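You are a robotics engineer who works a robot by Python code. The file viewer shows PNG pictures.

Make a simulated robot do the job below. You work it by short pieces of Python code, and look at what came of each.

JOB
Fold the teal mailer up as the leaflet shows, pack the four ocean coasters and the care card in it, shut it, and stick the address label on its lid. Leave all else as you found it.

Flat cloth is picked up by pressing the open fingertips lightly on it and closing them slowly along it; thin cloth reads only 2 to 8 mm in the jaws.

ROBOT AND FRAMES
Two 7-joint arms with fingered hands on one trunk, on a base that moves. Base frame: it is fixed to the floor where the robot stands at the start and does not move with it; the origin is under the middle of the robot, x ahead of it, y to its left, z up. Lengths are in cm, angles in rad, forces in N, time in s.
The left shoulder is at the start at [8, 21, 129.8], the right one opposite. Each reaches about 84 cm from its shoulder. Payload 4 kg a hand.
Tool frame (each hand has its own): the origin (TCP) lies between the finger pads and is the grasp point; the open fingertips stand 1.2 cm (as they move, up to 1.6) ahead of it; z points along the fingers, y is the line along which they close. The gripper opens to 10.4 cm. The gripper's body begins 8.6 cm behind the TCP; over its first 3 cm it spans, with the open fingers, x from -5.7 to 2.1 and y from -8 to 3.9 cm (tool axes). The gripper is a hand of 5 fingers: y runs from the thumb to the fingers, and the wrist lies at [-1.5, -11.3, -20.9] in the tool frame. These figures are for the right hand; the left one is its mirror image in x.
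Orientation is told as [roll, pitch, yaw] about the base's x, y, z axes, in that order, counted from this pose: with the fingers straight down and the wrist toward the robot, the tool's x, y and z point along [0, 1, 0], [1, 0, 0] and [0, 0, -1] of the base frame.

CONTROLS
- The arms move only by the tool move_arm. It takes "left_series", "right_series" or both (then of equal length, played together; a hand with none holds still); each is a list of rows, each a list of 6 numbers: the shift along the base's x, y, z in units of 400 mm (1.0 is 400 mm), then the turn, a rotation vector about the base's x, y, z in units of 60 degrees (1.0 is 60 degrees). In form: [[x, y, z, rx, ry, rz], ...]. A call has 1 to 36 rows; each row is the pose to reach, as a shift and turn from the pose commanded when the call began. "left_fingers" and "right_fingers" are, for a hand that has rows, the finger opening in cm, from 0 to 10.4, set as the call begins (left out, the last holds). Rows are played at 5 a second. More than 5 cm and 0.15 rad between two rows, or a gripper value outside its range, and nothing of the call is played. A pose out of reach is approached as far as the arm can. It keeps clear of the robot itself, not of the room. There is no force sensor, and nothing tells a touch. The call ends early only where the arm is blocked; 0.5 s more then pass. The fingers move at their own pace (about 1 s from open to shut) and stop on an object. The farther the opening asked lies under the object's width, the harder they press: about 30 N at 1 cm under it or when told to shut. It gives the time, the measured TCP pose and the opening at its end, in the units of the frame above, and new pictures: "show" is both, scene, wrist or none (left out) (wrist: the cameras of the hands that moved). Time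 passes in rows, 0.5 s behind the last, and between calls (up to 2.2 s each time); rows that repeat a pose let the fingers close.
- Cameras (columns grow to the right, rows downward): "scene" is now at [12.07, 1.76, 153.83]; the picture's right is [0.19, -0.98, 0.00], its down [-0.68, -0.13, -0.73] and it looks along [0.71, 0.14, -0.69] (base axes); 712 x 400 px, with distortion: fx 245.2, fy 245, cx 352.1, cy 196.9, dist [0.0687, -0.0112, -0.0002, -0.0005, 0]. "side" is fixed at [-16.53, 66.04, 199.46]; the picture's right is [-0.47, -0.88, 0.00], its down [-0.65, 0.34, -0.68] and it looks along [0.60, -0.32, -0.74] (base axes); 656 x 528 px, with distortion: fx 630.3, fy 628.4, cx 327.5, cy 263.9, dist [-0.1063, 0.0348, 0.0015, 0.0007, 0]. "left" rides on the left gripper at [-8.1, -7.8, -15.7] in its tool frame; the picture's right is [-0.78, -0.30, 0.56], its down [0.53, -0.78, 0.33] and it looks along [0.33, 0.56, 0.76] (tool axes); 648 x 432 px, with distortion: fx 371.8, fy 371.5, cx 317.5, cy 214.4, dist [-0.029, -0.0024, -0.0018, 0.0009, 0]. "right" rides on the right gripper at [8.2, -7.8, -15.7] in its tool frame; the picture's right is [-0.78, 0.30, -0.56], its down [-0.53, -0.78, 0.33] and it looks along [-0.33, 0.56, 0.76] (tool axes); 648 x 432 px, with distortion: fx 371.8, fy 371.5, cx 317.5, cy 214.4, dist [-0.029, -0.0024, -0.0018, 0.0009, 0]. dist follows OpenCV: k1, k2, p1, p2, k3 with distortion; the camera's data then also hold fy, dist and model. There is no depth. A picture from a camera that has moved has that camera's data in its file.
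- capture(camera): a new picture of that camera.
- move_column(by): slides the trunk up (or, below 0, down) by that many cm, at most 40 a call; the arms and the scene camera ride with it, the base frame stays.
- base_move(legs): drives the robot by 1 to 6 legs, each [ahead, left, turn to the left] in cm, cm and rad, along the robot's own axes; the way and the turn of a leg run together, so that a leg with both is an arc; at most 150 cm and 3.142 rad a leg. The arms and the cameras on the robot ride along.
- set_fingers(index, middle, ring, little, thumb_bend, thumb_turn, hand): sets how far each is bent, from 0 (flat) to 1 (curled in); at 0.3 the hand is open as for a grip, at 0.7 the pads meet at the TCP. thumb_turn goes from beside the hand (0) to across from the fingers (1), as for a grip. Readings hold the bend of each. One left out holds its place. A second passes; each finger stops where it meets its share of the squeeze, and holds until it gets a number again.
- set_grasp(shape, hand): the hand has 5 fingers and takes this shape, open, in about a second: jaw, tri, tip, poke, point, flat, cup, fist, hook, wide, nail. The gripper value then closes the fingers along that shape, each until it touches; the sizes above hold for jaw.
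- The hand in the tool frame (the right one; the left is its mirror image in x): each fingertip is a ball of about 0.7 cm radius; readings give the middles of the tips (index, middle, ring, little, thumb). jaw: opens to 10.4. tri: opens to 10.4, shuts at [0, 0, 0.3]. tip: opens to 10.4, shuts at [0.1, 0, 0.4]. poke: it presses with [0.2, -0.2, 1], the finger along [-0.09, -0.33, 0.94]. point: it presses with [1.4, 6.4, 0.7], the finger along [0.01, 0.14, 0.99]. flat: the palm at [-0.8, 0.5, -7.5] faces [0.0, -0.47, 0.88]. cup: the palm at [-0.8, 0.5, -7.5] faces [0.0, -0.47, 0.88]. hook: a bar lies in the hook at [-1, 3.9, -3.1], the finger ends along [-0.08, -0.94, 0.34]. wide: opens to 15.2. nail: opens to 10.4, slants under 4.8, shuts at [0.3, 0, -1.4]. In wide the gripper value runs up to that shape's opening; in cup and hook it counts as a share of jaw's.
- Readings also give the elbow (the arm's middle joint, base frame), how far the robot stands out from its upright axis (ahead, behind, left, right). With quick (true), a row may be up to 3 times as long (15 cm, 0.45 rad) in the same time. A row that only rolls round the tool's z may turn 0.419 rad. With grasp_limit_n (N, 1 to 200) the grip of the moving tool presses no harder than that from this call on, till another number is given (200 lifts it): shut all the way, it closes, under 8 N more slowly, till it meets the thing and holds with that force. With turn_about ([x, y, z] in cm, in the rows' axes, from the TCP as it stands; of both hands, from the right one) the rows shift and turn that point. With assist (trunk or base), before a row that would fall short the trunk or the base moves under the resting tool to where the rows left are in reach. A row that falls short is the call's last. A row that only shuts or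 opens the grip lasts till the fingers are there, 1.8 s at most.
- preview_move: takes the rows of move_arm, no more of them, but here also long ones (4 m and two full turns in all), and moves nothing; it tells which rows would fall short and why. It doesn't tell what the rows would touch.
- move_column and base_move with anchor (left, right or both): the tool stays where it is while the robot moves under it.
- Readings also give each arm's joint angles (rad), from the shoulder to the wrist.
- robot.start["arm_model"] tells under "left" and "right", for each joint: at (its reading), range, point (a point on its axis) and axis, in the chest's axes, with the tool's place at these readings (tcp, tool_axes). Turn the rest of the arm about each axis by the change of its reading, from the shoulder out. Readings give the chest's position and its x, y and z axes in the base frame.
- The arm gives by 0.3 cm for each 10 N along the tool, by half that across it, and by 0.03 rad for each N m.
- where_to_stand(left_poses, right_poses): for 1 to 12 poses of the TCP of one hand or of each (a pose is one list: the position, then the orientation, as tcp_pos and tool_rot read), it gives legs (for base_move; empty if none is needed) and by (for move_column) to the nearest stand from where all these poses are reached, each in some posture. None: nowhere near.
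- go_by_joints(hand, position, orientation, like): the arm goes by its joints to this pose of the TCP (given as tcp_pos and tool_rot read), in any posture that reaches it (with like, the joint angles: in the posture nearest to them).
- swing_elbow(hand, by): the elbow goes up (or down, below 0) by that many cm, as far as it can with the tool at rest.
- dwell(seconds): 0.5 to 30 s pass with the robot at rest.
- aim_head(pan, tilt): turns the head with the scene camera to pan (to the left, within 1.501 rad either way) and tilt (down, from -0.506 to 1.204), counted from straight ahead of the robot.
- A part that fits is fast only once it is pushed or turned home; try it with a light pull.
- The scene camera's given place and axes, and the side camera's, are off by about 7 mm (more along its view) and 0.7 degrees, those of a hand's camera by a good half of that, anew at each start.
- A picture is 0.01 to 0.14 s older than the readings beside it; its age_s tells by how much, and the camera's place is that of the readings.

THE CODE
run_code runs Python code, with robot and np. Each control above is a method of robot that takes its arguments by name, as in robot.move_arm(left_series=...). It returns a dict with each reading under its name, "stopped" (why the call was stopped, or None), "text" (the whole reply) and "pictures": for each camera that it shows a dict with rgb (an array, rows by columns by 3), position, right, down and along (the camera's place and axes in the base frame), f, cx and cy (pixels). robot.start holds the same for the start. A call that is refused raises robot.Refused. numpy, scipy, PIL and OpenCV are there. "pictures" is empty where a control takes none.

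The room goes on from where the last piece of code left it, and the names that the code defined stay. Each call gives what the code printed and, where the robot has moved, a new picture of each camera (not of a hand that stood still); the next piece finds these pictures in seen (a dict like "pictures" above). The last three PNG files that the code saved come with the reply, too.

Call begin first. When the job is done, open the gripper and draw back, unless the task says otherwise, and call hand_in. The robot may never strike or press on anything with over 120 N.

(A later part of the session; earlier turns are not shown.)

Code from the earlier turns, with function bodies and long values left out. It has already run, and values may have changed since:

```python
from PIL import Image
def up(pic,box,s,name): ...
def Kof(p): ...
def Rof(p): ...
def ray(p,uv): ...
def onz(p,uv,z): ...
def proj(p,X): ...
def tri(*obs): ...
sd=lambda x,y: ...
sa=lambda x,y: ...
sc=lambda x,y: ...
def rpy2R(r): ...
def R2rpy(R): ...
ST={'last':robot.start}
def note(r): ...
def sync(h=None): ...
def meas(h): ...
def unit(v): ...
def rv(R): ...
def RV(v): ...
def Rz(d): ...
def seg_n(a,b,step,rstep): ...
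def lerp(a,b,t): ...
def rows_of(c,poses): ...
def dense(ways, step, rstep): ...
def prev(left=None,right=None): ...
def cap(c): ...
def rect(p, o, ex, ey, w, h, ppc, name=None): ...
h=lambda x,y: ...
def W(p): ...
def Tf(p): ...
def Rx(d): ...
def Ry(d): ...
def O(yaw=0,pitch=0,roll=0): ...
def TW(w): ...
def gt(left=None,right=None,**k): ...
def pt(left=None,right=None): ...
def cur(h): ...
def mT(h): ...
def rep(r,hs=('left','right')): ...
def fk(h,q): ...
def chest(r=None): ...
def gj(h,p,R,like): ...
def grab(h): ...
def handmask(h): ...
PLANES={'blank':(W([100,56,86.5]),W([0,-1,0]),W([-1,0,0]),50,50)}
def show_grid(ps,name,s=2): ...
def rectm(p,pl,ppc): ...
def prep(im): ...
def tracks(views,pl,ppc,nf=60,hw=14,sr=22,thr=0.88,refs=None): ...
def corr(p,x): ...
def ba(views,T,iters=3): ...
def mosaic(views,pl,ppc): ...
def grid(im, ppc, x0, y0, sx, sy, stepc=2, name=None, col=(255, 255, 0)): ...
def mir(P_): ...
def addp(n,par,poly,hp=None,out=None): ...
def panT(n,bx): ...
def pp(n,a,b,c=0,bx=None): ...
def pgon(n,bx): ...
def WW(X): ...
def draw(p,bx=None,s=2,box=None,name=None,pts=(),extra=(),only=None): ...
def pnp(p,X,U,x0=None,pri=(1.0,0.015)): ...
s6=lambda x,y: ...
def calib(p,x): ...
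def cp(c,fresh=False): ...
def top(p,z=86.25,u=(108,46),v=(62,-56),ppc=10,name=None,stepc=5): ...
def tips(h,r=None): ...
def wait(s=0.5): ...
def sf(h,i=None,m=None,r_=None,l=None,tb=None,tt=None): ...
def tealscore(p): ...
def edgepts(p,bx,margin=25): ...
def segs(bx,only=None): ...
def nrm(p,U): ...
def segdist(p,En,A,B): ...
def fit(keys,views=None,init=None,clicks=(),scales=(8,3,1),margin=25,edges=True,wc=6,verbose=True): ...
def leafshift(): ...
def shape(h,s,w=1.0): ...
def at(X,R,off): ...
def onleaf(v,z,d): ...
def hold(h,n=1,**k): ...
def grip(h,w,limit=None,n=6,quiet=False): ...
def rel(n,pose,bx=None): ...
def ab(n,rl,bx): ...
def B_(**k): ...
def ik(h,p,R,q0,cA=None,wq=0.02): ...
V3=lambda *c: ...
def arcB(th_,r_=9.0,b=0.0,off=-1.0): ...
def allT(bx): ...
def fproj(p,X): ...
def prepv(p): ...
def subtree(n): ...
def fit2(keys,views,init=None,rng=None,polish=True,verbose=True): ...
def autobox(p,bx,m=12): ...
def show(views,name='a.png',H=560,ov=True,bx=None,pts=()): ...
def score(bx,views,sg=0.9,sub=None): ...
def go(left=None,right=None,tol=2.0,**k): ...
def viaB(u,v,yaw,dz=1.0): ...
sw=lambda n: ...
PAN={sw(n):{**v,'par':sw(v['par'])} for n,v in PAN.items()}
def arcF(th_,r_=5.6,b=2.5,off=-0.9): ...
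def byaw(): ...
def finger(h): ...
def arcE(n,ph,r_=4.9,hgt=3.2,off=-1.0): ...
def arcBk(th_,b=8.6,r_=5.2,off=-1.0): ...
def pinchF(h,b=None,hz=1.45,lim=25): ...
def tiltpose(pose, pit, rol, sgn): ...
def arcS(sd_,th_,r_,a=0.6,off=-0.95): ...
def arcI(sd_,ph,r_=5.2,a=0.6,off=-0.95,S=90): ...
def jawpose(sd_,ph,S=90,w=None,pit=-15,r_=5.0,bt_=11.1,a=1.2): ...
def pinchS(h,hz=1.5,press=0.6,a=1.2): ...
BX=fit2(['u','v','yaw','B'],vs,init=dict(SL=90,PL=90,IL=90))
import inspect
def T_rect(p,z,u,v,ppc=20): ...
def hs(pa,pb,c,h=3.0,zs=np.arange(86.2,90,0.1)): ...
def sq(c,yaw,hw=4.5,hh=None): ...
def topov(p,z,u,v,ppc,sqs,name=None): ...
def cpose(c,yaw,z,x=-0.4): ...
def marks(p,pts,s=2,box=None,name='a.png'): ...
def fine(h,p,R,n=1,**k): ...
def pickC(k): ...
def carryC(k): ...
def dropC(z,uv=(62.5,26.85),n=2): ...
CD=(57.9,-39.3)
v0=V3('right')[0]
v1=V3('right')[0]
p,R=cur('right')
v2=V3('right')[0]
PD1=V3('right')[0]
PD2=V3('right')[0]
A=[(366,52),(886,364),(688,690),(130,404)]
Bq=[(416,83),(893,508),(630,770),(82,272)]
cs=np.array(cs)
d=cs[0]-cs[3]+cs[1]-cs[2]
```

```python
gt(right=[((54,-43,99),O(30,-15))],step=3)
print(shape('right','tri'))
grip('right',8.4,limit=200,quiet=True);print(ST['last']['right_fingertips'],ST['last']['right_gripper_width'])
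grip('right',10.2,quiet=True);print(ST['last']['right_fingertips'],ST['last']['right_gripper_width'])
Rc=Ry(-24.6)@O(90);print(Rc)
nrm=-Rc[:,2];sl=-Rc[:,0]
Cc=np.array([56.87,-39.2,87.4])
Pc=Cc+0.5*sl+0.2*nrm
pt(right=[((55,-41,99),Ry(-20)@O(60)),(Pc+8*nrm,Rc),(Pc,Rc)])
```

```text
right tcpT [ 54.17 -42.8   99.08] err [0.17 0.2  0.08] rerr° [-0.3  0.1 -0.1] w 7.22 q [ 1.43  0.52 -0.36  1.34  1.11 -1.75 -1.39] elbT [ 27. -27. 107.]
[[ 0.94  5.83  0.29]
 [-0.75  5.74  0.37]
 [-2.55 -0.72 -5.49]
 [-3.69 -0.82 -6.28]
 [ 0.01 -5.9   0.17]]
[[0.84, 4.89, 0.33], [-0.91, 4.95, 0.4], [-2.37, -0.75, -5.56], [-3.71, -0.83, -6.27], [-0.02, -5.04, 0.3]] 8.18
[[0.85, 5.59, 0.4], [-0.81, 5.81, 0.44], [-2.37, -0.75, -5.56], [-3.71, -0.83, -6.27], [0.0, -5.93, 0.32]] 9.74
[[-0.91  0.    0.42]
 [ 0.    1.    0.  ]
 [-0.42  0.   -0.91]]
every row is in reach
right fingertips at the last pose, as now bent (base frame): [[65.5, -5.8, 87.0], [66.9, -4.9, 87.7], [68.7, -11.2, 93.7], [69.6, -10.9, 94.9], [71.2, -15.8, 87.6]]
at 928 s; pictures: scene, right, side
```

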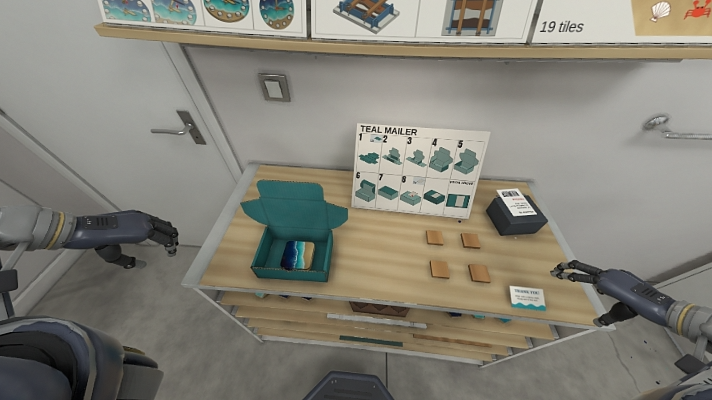

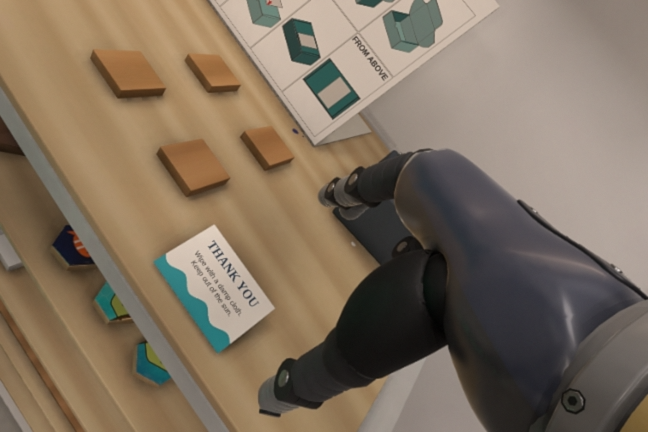

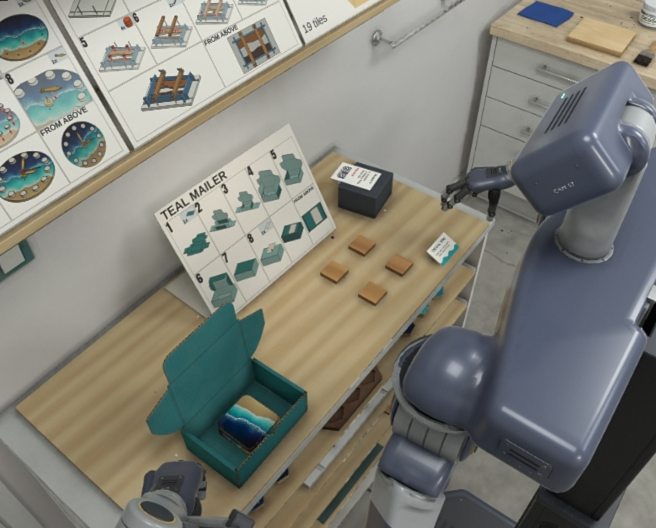

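```python
Pc=Cc+0.8*sl+0.1*nrm
gt(right=[((55,-41,99),Ry(-20)@O(60)),(Pc+8*nrm,Rc)],step=3)
fine('right',Pc+2*nrm,Rc,step=1.5)
fine('right',Pc,Rc,step=0.6)
tp=np.array(tips('right'));print(tp, ((tp-Cc)@nrm).round(2))
v=V3('right','scene')
draw(v[0],s=3,box=(150,130,480,432),name='a.png',pts=list(tp[[0,1,4]])+list(cs-[0,0,0.15]),only=[]);
up(v[1],(480,260,600,340),8,'b.png')
```

```text
right tcpT [ 54.22 -39.17  94.88] err [-0.01  0.03 -0.22] rerr° [-0.1 -0.1  0.1] w 9.74 q [ 1.4   0.58 -0.57  1.25  1.07 -1.93 -2.36] elbT [ 27. -29. 108.]
fine right [ 56.65 -39.14  89.46] want [ 56.72 -39.2   89.64]
fine right [ 57.67 -39.18  87.94] want [ 57.56 -39.2   87.82]
[[ 57.07 -33.59  87.22]
 [ 58.6  -33.37  87.87]
 [ 57.51 -39.92  93.98]
 [ 58.43 -40.    95.19]
 [ 57.8  -45.11  87.66]] [-0.25 -0.29  5.72  6.43 -0.16]
at 934 s; pictures: scene, right, side, a.png, b.png
```

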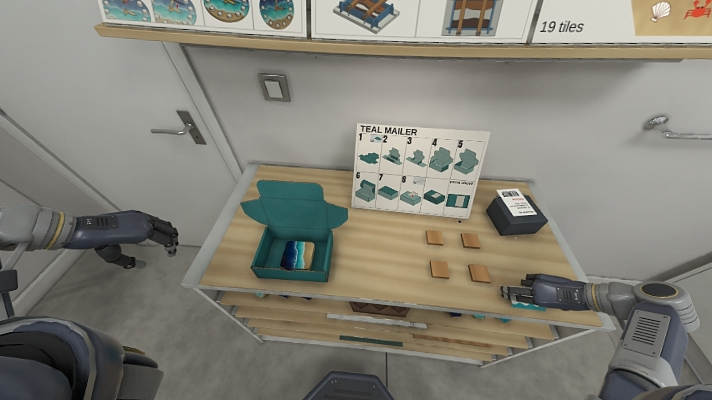

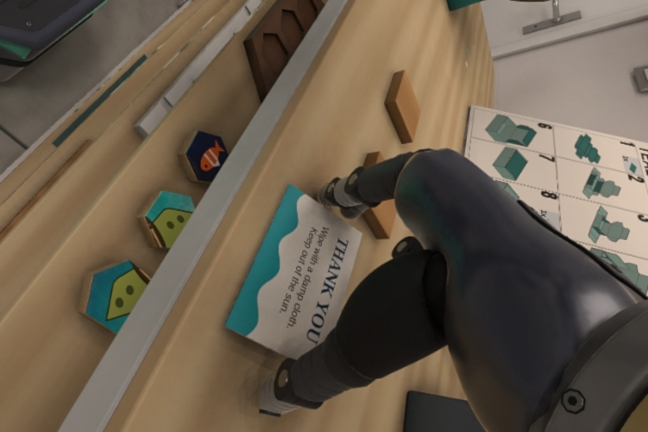

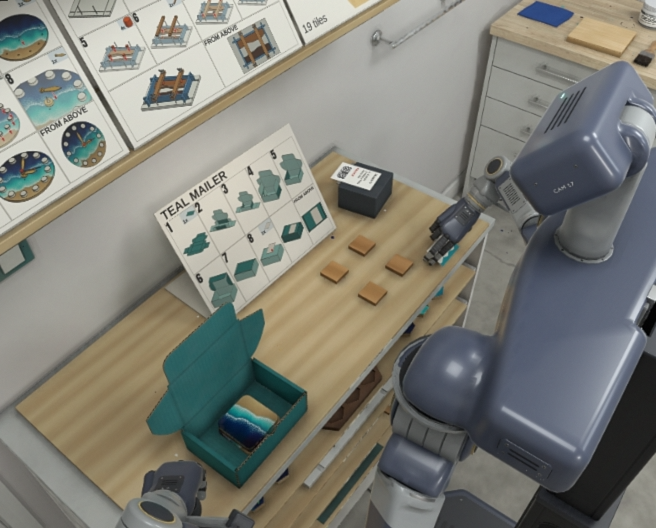

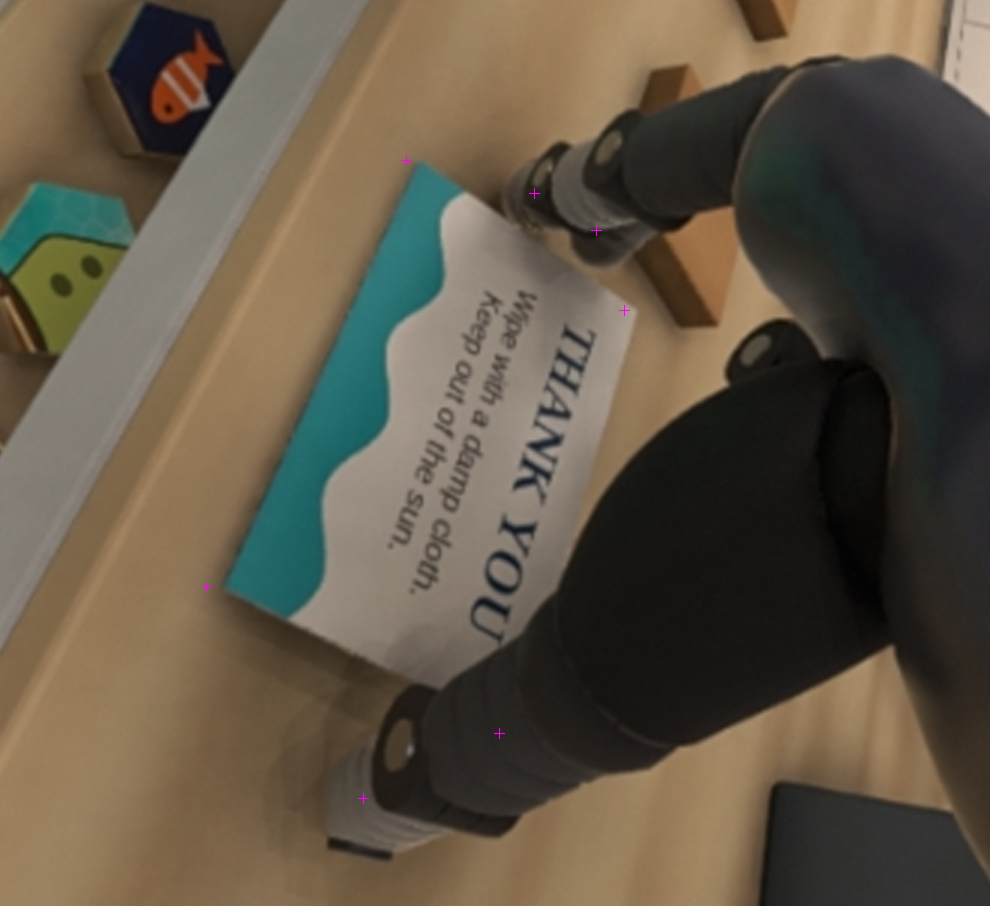

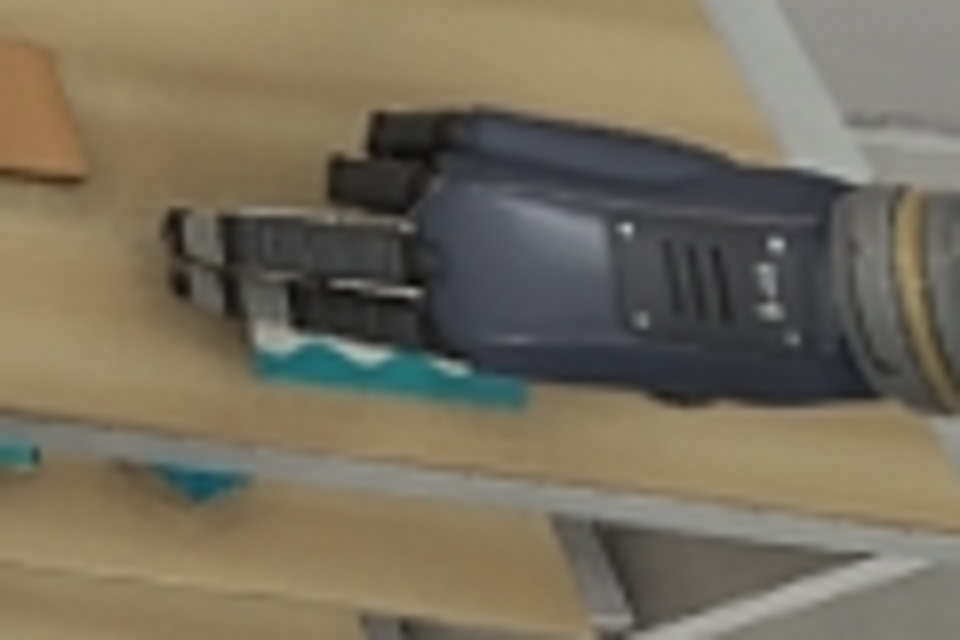

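```python
grip('right',7.2,limit=6,n=10)
tp=np.array(tips('right'));print(tp, ((tp-Cc)@nrm).round(2))
v1=V3('right')[0]
p,R=cur('right');gt(right=[(p+[0,0,1.5],R)],step=0.5)
wait(0.5)
v2=V3('right')[0];print(ST['last']['right_fingertips'])
Image.fromarray(np.hstack([v[0]['rgb'],v1['rgb'],v2['rgb']])).save('a.png')
```

```text
right tcpT [ 57.67 -39.16  87.94] err [0.15 0.2  0.05] rerr° [-0.1 -0.  -0. ] w 7.86 q [ 1.29  0.61 -0.61  0.96  1.06 -1.71 -2.5 ] elbT [ 28. -29. 108.]
[[ 56.96 -34.38  87.23]
 [ 58.65 -34.67  87.88]
 [ 57.26 -39.69  94.87]
 [ 58.14 -39.76  95.89]
 [ 57.82 -43.73  87.73]] [-0.2  -0.31  6.63  7.19 -0.1 ]
  right tcpT [ 57.53 -39.26  89.25] err [ 0.01  0.1  -0.14] rerr° [-0.1 -0.  -0. ] w 7.8 q [ 1.3   0.61 -0.61  1.01  1.07 -1.74 -2.46] elbT [ 29. -29. 108.]
[[0.94, 4.78, 0.35], [-0.94, 4.39, 0.46], [-2.51, -0.38, -6.56], [-3.69, -0.55, -7.02], [-0.05, -4.57, 0.26]]
at 938 s; pictures: scene, right, side, a.png
```

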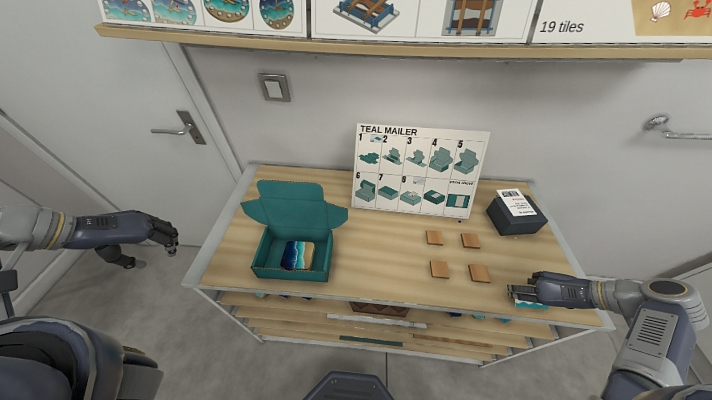

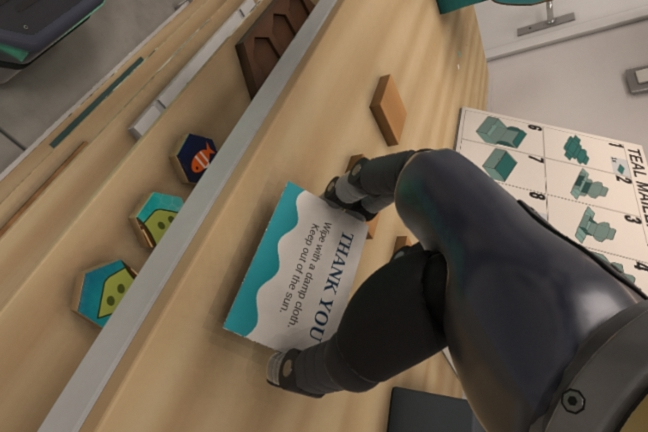

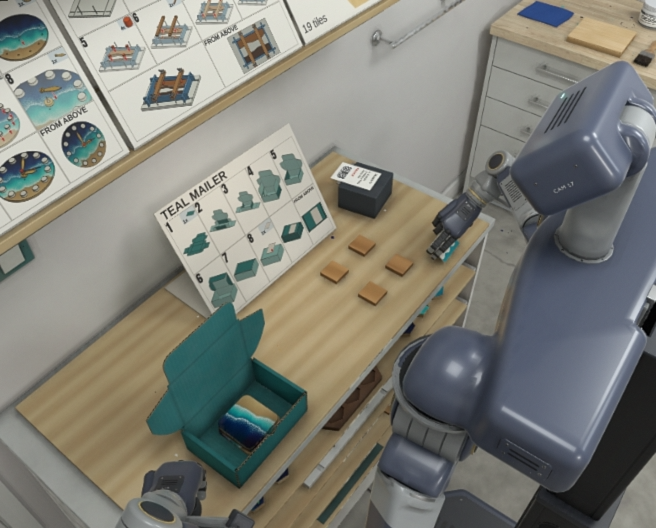

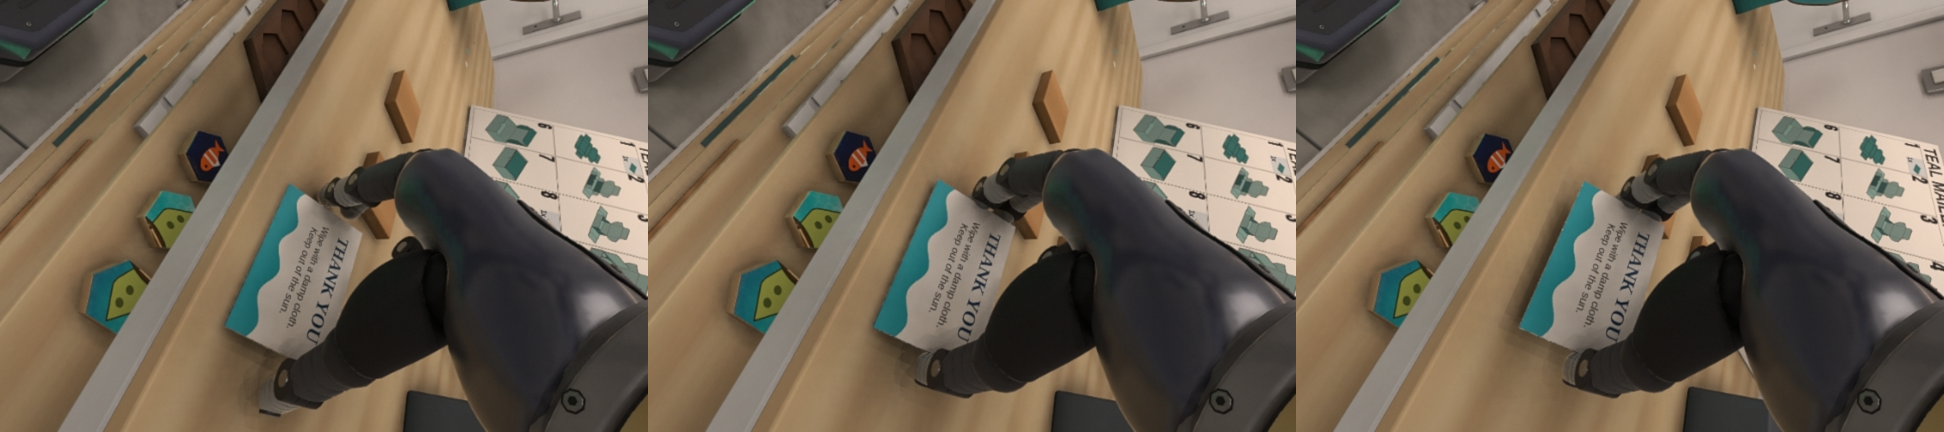

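```python
p,R=cur('right')
gt(right=[(p+[1,0,2.5],R),((61,-37,93),Ry(-12)@O(90)),((62,-30,94),O(90))],step=1.2,rstep=0.06)
v1=V3('right')[0];print(ST['last']['right_fingertips'])
gt(right=[((62,-5,96),O(90)),((62,6,99),O(90)),((63.0,26.8,99),O(90))],step=2)
v2=V3('right')[0];print(ST['last']['right_fingertips'])
Image.fromarray(np.hstack([v1['rgb'],v2['rgb']])).save('a.png')
topov(v2,99.0,(72,54),(38,16),35,[sq((63.3,26.75),0,4.25,2.75)],'b.png');
```

```text
right tcpT [ 62.12 -29.87  93.98] err [ 0.12  0.13 -0.02] rerr° [ 0.1 -0.  -0. ] w 7.65 q [ 0.96  0.75 -0.68  1.02  1.06 -1.87 -1.85] elbT [ 36. -31. 111.]
[[0.94, 4.78, 0.35], [-0.94, 4.39, 0.46], [-2.51, -0.38, -6.56], [-3.69, -0.55, -7.02], [-0.05, -4.57, 0.26]]
  right tcpT [63.06 27.01 98.84] err [ 0.06  0.21 -0.16] rerr° [ 0.1 -0.  -0. ] w 7.53 q [-0.3   0.9  -0.77  1.01  0.98 -1.2  -0.69] elbT [ 48.  -9. 114.]
[[0.94, 4.78, 0.35], [-0.94, 4.39, 0.46], [-2.51, -0.38, -6.56], [-3.69, -0.55, -7.02], [-0.05, -4.57, 0.26]]
at 947 s; pictures: scene, right, side, a.png, b.png
```

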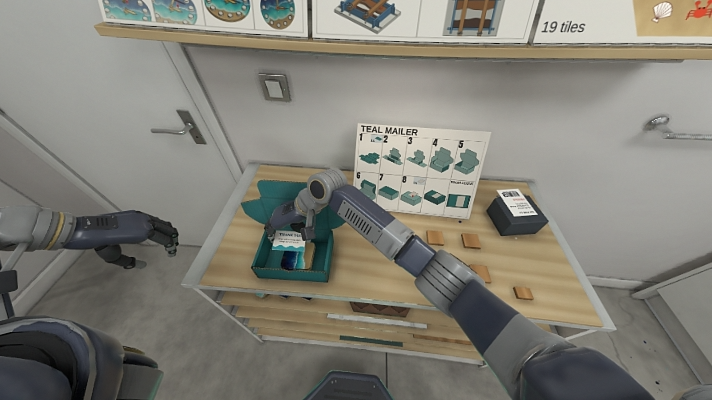

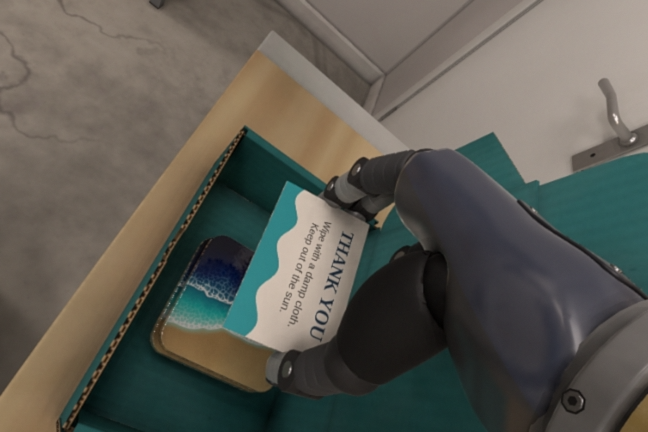

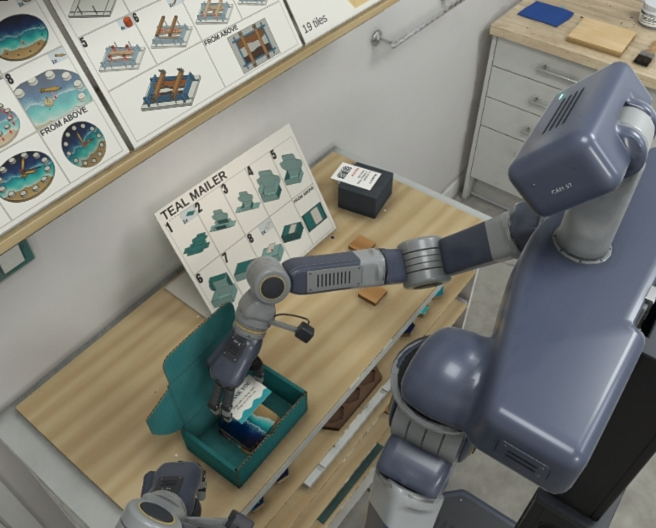

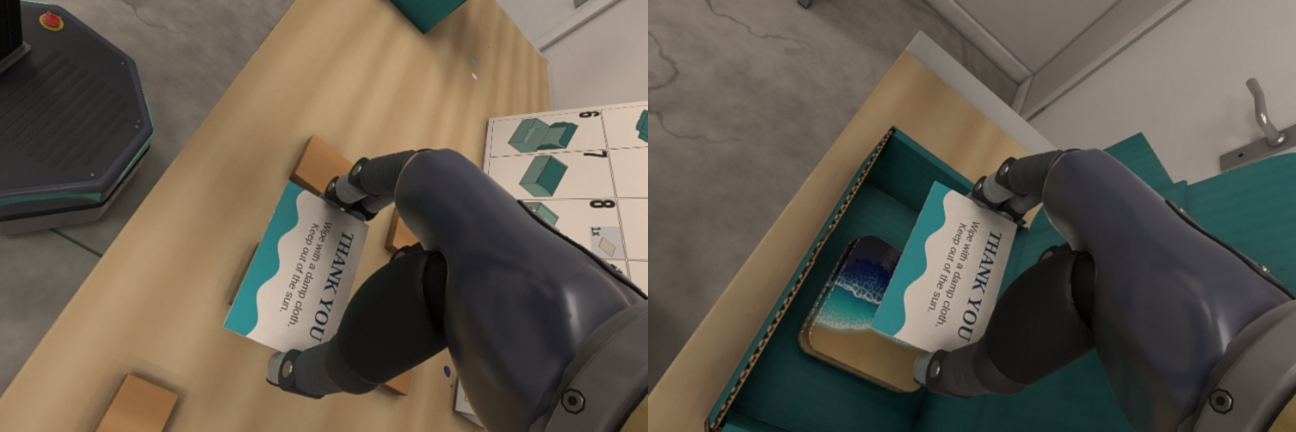

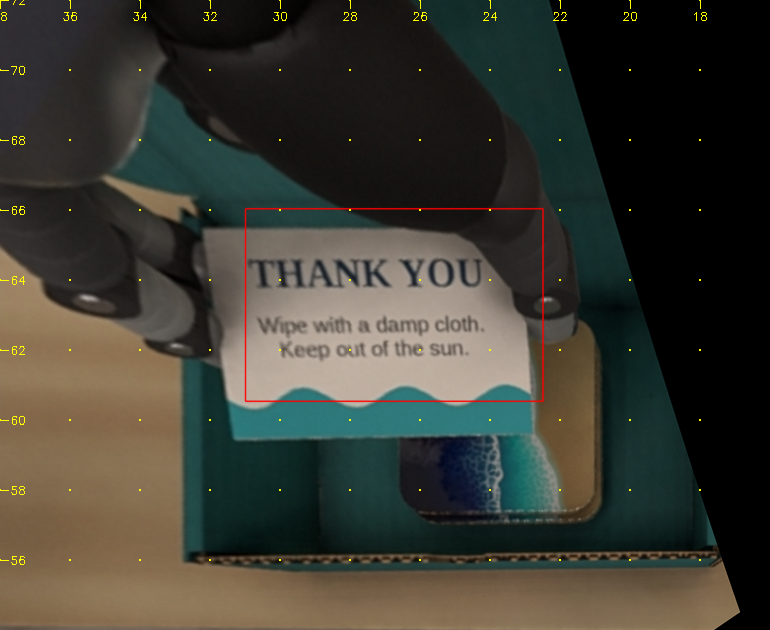

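```python
R=O(90)
fine('right',(63.4,26.65,91.5),R,step=1.5)
p,_=cur('right');gt(right=[(p+[0,0,-1.3],R)],step=0.4)
print(tips('right'))
grip('right',8.6,n=3,quiet=True);grip('right',10.2,n=3,limit=200)
p,_=cur('right');gt(right=[(p+[-0.5,0,11],R)],step=1.5)
v=V3('right','scene','side')
topov(v[0],89.1,(72,54),(38,16),35,[sq((63.3,26.75),0,4.25,2.75)],'b.png');show(v[1:],ov=False)
```

```text
fine right [63.46 26.7  91.7 ] want [63.4  26.65 91.5 ]
  right tcpT [63.42 26.76 90.42] err [0.09 0.23 0.17] rerr° [ 0.2 -0.2  0.1] w 7.52 q [-0.34  0.83 -0.78  0.8   1.03 -1.   -0.87] elbT [ 46.  -9. 112.]
[[62.48 31.54 90.09]
 [64.32 31.24 89.99]
 [65.91 26.36 96.99]
 [67.09 26.19 97.45]
 [63.48 22.2  90.14]]
  right tcpT [63.52 26.66 90.16] err [ 0.18  0.13 -0.09] rerr° [ 0.2 -0.1  0. ] w 9.71 q [-0.34  0.83 -0.78  0.8   1.03 -1.   -0.87] elbT [ 46.  -9. 112.]
  right tcpT [ 62.89  26.64 101.17] err [ 0.05  0.11 -0.08] rerr° [ 0.2 -0.1  0. ] w 9.71 q [-0.27  0.93 -0.79  1.06  0.99 -1.24 -0.64] elbT [ 48.  -9. 115.]
scene box (228, 168, 360, 294) scale 4.44 x0 0
side box (132, 289, 318, 499) scale 2.67 x0 591
at 960 s; pictures: scene, right, side, b.png, a.png
```

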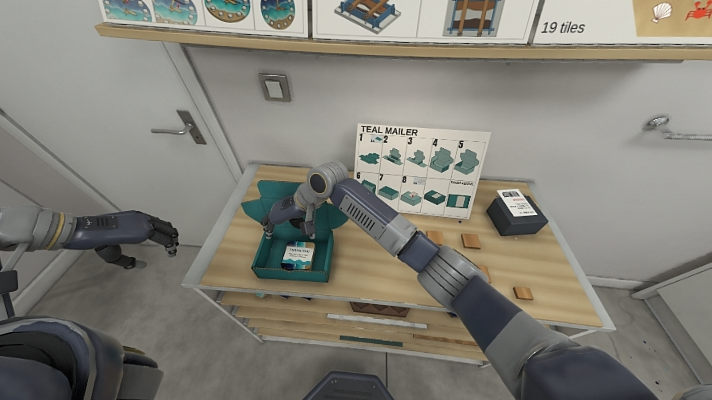

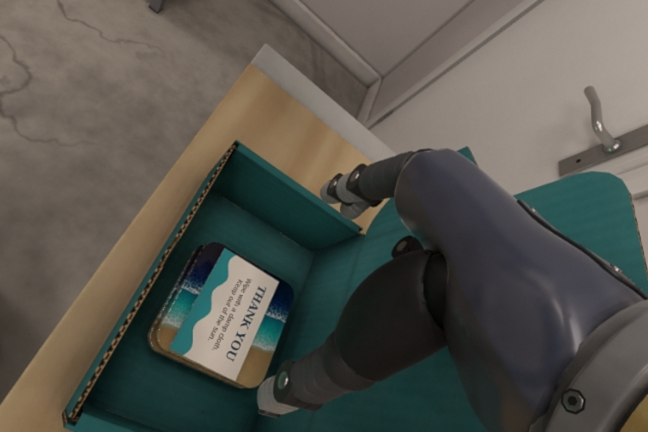

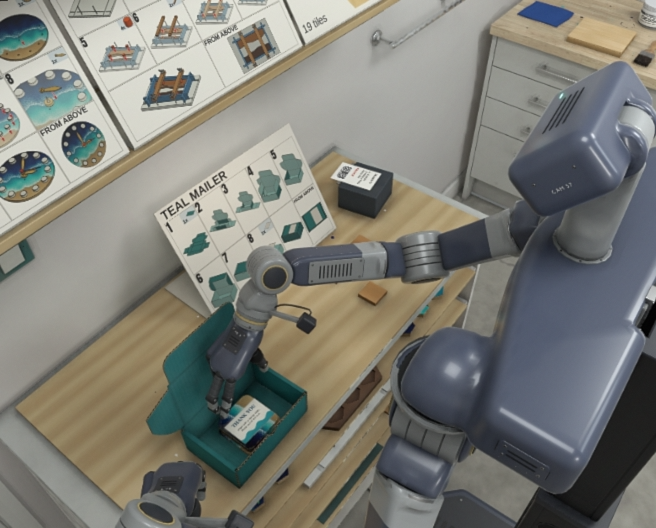

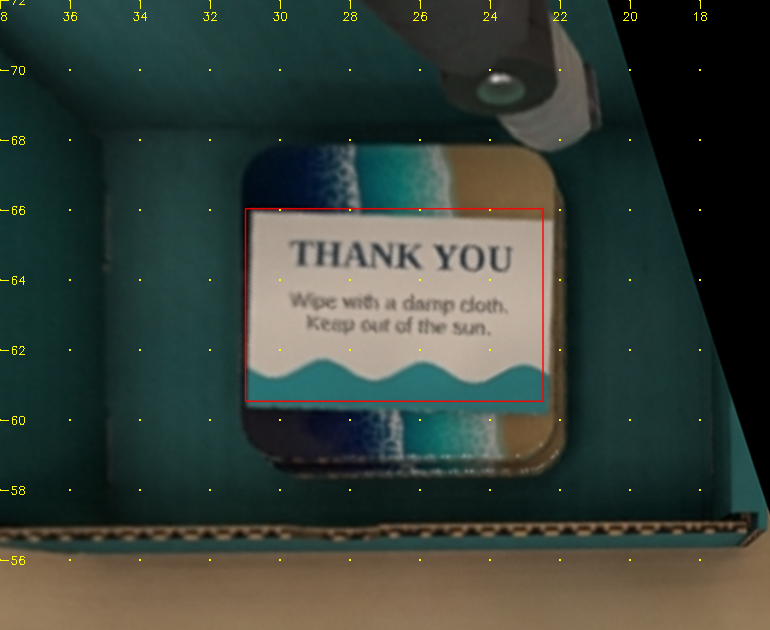

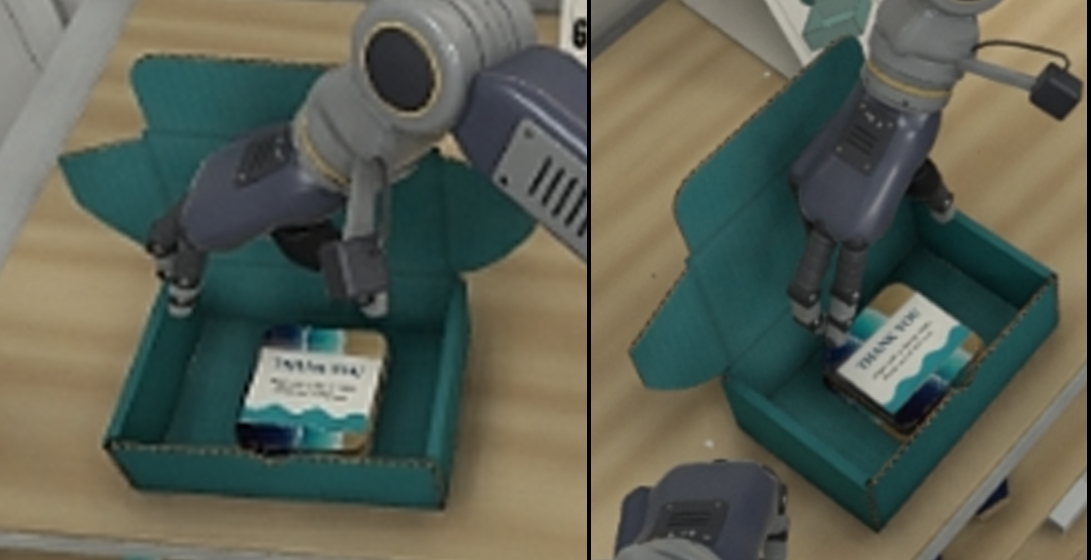

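```python
gt(right=[((60,8,103),O(60)),((68,-2,104),O(10,-20))],step=3)
shape('right','jaw');grip('right',2,quiet=True)
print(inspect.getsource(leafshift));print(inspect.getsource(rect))
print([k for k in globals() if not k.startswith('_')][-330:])
v=V3('right');up(v[0],(0,0,648,432),2,'a.png')
```

```text
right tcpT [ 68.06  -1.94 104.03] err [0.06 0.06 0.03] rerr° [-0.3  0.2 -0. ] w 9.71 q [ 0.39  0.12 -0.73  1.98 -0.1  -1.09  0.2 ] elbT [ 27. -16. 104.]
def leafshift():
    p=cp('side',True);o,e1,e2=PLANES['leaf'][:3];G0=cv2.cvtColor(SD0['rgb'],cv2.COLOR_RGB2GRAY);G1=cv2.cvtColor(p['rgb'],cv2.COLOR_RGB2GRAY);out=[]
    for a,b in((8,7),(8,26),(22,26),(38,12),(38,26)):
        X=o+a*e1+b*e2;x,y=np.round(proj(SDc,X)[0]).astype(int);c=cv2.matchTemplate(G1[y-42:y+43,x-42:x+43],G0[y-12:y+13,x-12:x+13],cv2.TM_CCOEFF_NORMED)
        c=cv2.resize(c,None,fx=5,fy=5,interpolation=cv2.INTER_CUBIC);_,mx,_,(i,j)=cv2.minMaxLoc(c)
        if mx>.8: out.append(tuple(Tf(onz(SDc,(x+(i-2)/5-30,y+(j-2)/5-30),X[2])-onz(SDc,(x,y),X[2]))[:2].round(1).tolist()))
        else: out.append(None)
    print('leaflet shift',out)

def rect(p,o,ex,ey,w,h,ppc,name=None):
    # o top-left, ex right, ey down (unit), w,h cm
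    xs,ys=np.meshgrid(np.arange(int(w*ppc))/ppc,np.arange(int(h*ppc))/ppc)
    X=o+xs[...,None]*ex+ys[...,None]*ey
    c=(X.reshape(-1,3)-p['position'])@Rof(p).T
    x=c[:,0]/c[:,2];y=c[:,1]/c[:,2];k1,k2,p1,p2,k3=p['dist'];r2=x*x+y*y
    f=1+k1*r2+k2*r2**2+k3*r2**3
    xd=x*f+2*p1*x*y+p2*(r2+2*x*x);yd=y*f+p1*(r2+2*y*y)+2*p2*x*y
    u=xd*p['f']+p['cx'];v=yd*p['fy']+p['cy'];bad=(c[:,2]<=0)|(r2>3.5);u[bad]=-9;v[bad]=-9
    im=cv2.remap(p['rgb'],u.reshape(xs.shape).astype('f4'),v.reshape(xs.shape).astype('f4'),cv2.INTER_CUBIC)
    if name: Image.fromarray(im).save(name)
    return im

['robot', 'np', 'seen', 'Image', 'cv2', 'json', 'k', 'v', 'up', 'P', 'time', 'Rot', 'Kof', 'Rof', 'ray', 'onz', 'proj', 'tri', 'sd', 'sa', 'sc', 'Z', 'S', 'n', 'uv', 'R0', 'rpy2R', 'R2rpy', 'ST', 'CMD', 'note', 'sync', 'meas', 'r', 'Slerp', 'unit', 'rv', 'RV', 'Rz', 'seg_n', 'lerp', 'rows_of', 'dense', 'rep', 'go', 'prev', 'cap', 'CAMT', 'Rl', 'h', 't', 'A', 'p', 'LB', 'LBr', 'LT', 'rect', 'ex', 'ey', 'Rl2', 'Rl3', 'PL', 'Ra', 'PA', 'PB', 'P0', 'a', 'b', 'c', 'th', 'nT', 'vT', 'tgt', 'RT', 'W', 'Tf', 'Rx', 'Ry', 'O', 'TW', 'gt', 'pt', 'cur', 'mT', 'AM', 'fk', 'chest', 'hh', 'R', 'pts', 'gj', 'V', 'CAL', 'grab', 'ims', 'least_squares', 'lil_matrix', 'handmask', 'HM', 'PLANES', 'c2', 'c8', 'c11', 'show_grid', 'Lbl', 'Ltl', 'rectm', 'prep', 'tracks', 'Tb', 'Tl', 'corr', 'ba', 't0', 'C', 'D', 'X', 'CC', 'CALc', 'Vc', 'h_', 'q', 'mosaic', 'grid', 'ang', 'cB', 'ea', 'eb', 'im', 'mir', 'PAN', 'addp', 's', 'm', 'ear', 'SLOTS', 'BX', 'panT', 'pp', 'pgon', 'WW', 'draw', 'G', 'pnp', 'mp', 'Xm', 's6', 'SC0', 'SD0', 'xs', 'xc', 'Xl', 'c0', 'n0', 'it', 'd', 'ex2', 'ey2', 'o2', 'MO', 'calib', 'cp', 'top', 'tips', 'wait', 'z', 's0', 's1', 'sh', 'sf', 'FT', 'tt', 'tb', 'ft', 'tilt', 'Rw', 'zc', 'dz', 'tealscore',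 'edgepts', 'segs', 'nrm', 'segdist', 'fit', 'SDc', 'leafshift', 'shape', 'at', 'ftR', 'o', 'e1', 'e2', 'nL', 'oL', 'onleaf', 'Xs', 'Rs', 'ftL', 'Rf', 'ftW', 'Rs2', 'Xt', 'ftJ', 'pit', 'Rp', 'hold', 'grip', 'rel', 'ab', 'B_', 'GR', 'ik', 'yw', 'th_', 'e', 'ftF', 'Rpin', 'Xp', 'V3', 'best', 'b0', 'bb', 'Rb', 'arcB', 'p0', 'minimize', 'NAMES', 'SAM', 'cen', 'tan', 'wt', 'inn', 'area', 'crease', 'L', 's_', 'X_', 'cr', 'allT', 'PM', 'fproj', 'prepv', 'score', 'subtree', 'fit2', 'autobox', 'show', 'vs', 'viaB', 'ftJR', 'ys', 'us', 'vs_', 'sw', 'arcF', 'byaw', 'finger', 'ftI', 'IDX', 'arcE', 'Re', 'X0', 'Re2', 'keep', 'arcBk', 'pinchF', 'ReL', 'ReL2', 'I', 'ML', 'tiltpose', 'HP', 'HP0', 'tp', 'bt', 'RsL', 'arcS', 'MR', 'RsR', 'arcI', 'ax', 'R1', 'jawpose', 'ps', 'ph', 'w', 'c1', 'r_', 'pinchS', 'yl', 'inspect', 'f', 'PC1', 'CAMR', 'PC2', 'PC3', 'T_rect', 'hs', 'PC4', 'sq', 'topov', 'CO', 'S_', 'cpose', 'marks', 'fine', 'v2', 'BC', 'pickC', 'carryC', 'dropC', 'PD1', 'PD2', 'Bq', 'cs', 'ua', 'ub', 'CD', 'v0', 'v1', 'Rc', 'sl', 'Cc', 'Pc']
at 969 s; pictures: scene, right, side, a.png
```

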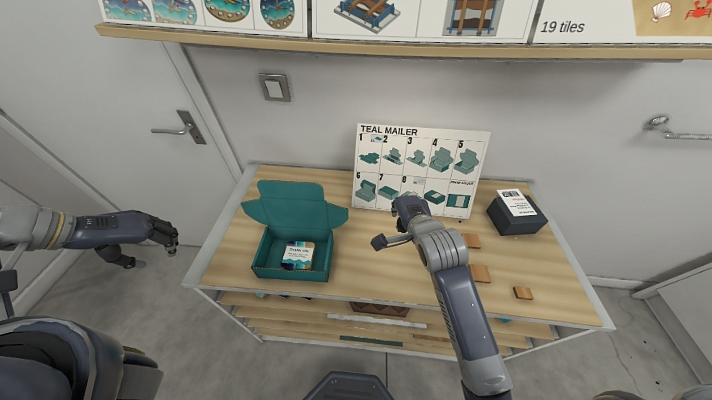

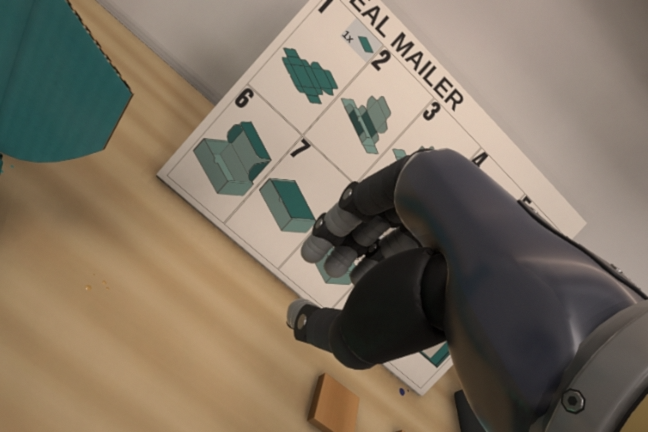

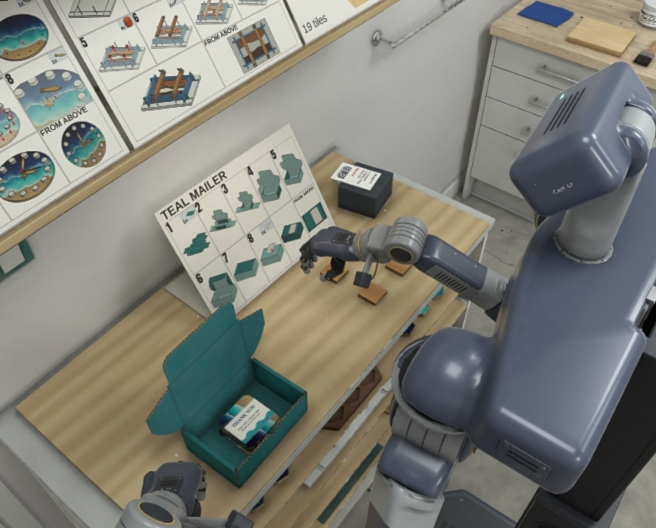

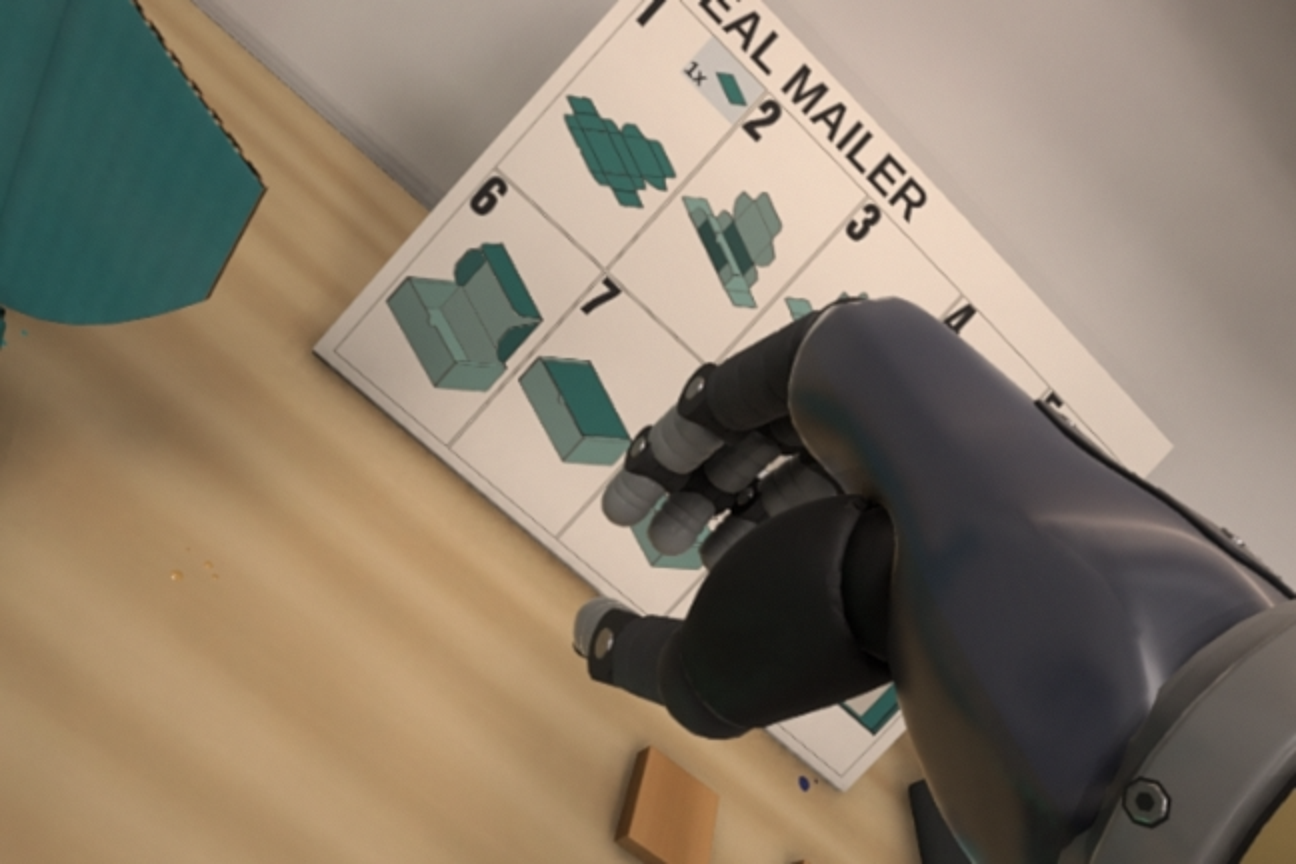

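```python
gt(right=[((74,-8,100),O(10,-20))],step=3);L1=V3('right')[0]
gt(right=[((74,-24,100),O(10,-20))],step=3);L2=V3('right')[0]
o,e1,e2=PLANES['leaf'][:3]
a=rect(L1,o+0*e1+17*e2,e1,e2,20,16,40);b=rect(L2,o+16*e1+17*e2,e1,e2,28,16,40)
Image.fromarray(np.hstack([a,b])).save('a.png')
for n in ('lid','wL','wR','T','B','F','SL','PL','IL'): print(n,PAN[n])
print(BX)
```

```text
right tcpT [73.98 -7.77 99.99] err [-0.02  0.23 -0.01] rerr° [-0.3  0.2 -0. ] w 2.01 q [ 0.5   0.22 -0.64  1.73  0.14 -0.92 -0.01] elbT [ 29. -17. 104.]
  right tcpT [ 74.06 -23.91  99.84] err [ 0.06  0.09 -0.16] rerr° [-0.3  0.2 -0. ] w 2.01 q [ 0.85  0.31 -0.52  1.61  0.64 -1.   -0.55] elbT [ 30. -20. 105.]
lid {'par': 'B', 'poly': array([[-13.8 ,   9.25,   0.  ],
       [-26.75,   9.25,   0.  ],
       [-26.75,  -9.25,   0.  ],
       [-13.8 ,  -9.25,   0.  ]]), 'hp': array([-13.8,   0. ,   0. ]), 'ax': array([ 0.,  1., -0.])}
wL {'par': 'lid', 'poly': array([[-14.  ,  -9.25,   0.  ],
       [-14.4 , -11.  ,   0.  ],
       [-15.6 , -12.6 ,   0.  ],
       [-17.3 , -14.1 ,   0.  ],
       [-19.6 , -15.45,   0.  ],
       [-24.05, -15.45,   0.  ],
       [-26.1 ,  -9.25,   0.  ]]), 'hp': array([ 0.  , -9.25,  0.  ]), 'ax': array([-1.,  0.,  0.])}
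wR {'par': 'lid', 'poly': array([[-14.  ,   9.25,   0.  ],
       [-14.4 ,  11.  ,   0.  ],
       [-15.6 ,  12.6 ,   0.  ],
       [-17.3 ,  14.1 ,   0.  ],
       [-19.6 ,  15.45,   0.  ],
       [-24.05,  15.45,   0.  ],
       [-26.1 ,   9.25,   0.  ]]), 'hp': array([0.  , 9.25, 0.  ]), 'ax': array([1., 0., 0.])}
T {'par': 'lid', 'poly': array([[-26.75,   8.8 ,   0.  ],
       [-31.2 ,   8.8 ,   0.  ],
       [-32.6 ,   8.2 ,   0.  ],
       [-33.2 ,   6.8 ,   0.  ],
       [-33.2 ,  -6.8 ,   0.  ],
       [-32.6 ,  -8.2 ,   0.  ],
       [-31.2 ,  -8.8 ,   0.  ],
       [-26.75,  -8.8 ,   0.  ]]), 'hp': array([-26.75,   0.  ,   0.  ]), 'ax': array([ 0.,  1., -0.])}
B {'par': 'base', 'poly': array([[ -6.7,  10. ,   0. ],
       [-13.8,  10. ,   0. ],
       [-13.8, -10. ,   0. ],
       [ -6.7, -10. ,   0. ]]), 'hp': array([-6.7,  0. ,  0. ]), 'ax': array([ 0.,  1., -0.])}
F {'par': 'base', 'poly': array([[  6.7 ,  10.  ,   0.  ],
       [ 13.75,  10.  ,   0.  ],
       [ 13.75,   1.1 ,   0.  ],
       [ 12.7 ,   0.  ,   0.  ],
       [ 13.75,  -1.1 ,   0.  ],
       [ 13.75, -10.  ,   0.  ],
       [  6.7 , -10.  ,   0.  ]]), 'hp': array([6.7, 0. , 0. ]), 'ax': array([ 0., -1.,  0.])}
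SL {'par': 'base', 'poly': array([[  6.8 , -10.15,   0.  ],
       [  6.8 , -17.4 ,   0.  ],
       [ -6.8 , -17.4 ,   0.  ],
       [ -6.8 , -10.15,   0.  ]]), 'hp': array([  0.  , -10.15,   0.  ]), 'ax': array([-1.,  0.,  0.])}
PL {'par': 'SL', 'poly': array([[  6.4, -17.4,   0. ],
       [  6.4, -18. ,   0. ],
       [ -6.4, -18. ,   0. ],
       [ -6.4, -17.4,   0. ]]), 'hp': array([  0. , -17.4,   0. ]), 'ax': array([-1.,  0.,  0.])}
IL {'par': 'PL', 'poly': array([[  6.4 , -18.  ,   0.  ],
       [  6.15, -25.  ,   0.  ],
       [  4.7 , -25.  ,   0.  ],
       [  4.7 , -25.25,   0.  ],
       [  2.3 , -25.25,   0.  ],
       [  2.3 , -25.  ,   0.  ],
       [ -2.3 , -25.  ,   0.  ],
       [ -2.3 , -25.25,   0.  ],
       [ -4.7 , -25.25,   0.  ],
       [ -4.7 , -25.  ,   0.  ],
       [ -6.15, -25.  ,   0.  ],
       [ -6.4 , -18.  ,   0.  ]]), 'hp': array([  0., -18.,   0.]), 'ax': array([-1.,  0.,  0.])}
{'u': 63.15, 'v': 26.98, 'yaw': -180.22, 'z': 86.35, 'T': -1.05, 'B': 85.39, 'lid': 2.4, 'pitch': 0, 'roll': 0, 'wL': 0, 'eBL': 97.73, 'F': 91, 'wR': 0, 'eBR': 90.5, 'eFR': 95.4, 'eFL': 96.55, 'SL': 90, 'PL': 90, 'SR': 90, 'PR': 90, 'IR': 90, 'IL': 90}
at 972 s; pictures: scene, right, side, a.png
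```

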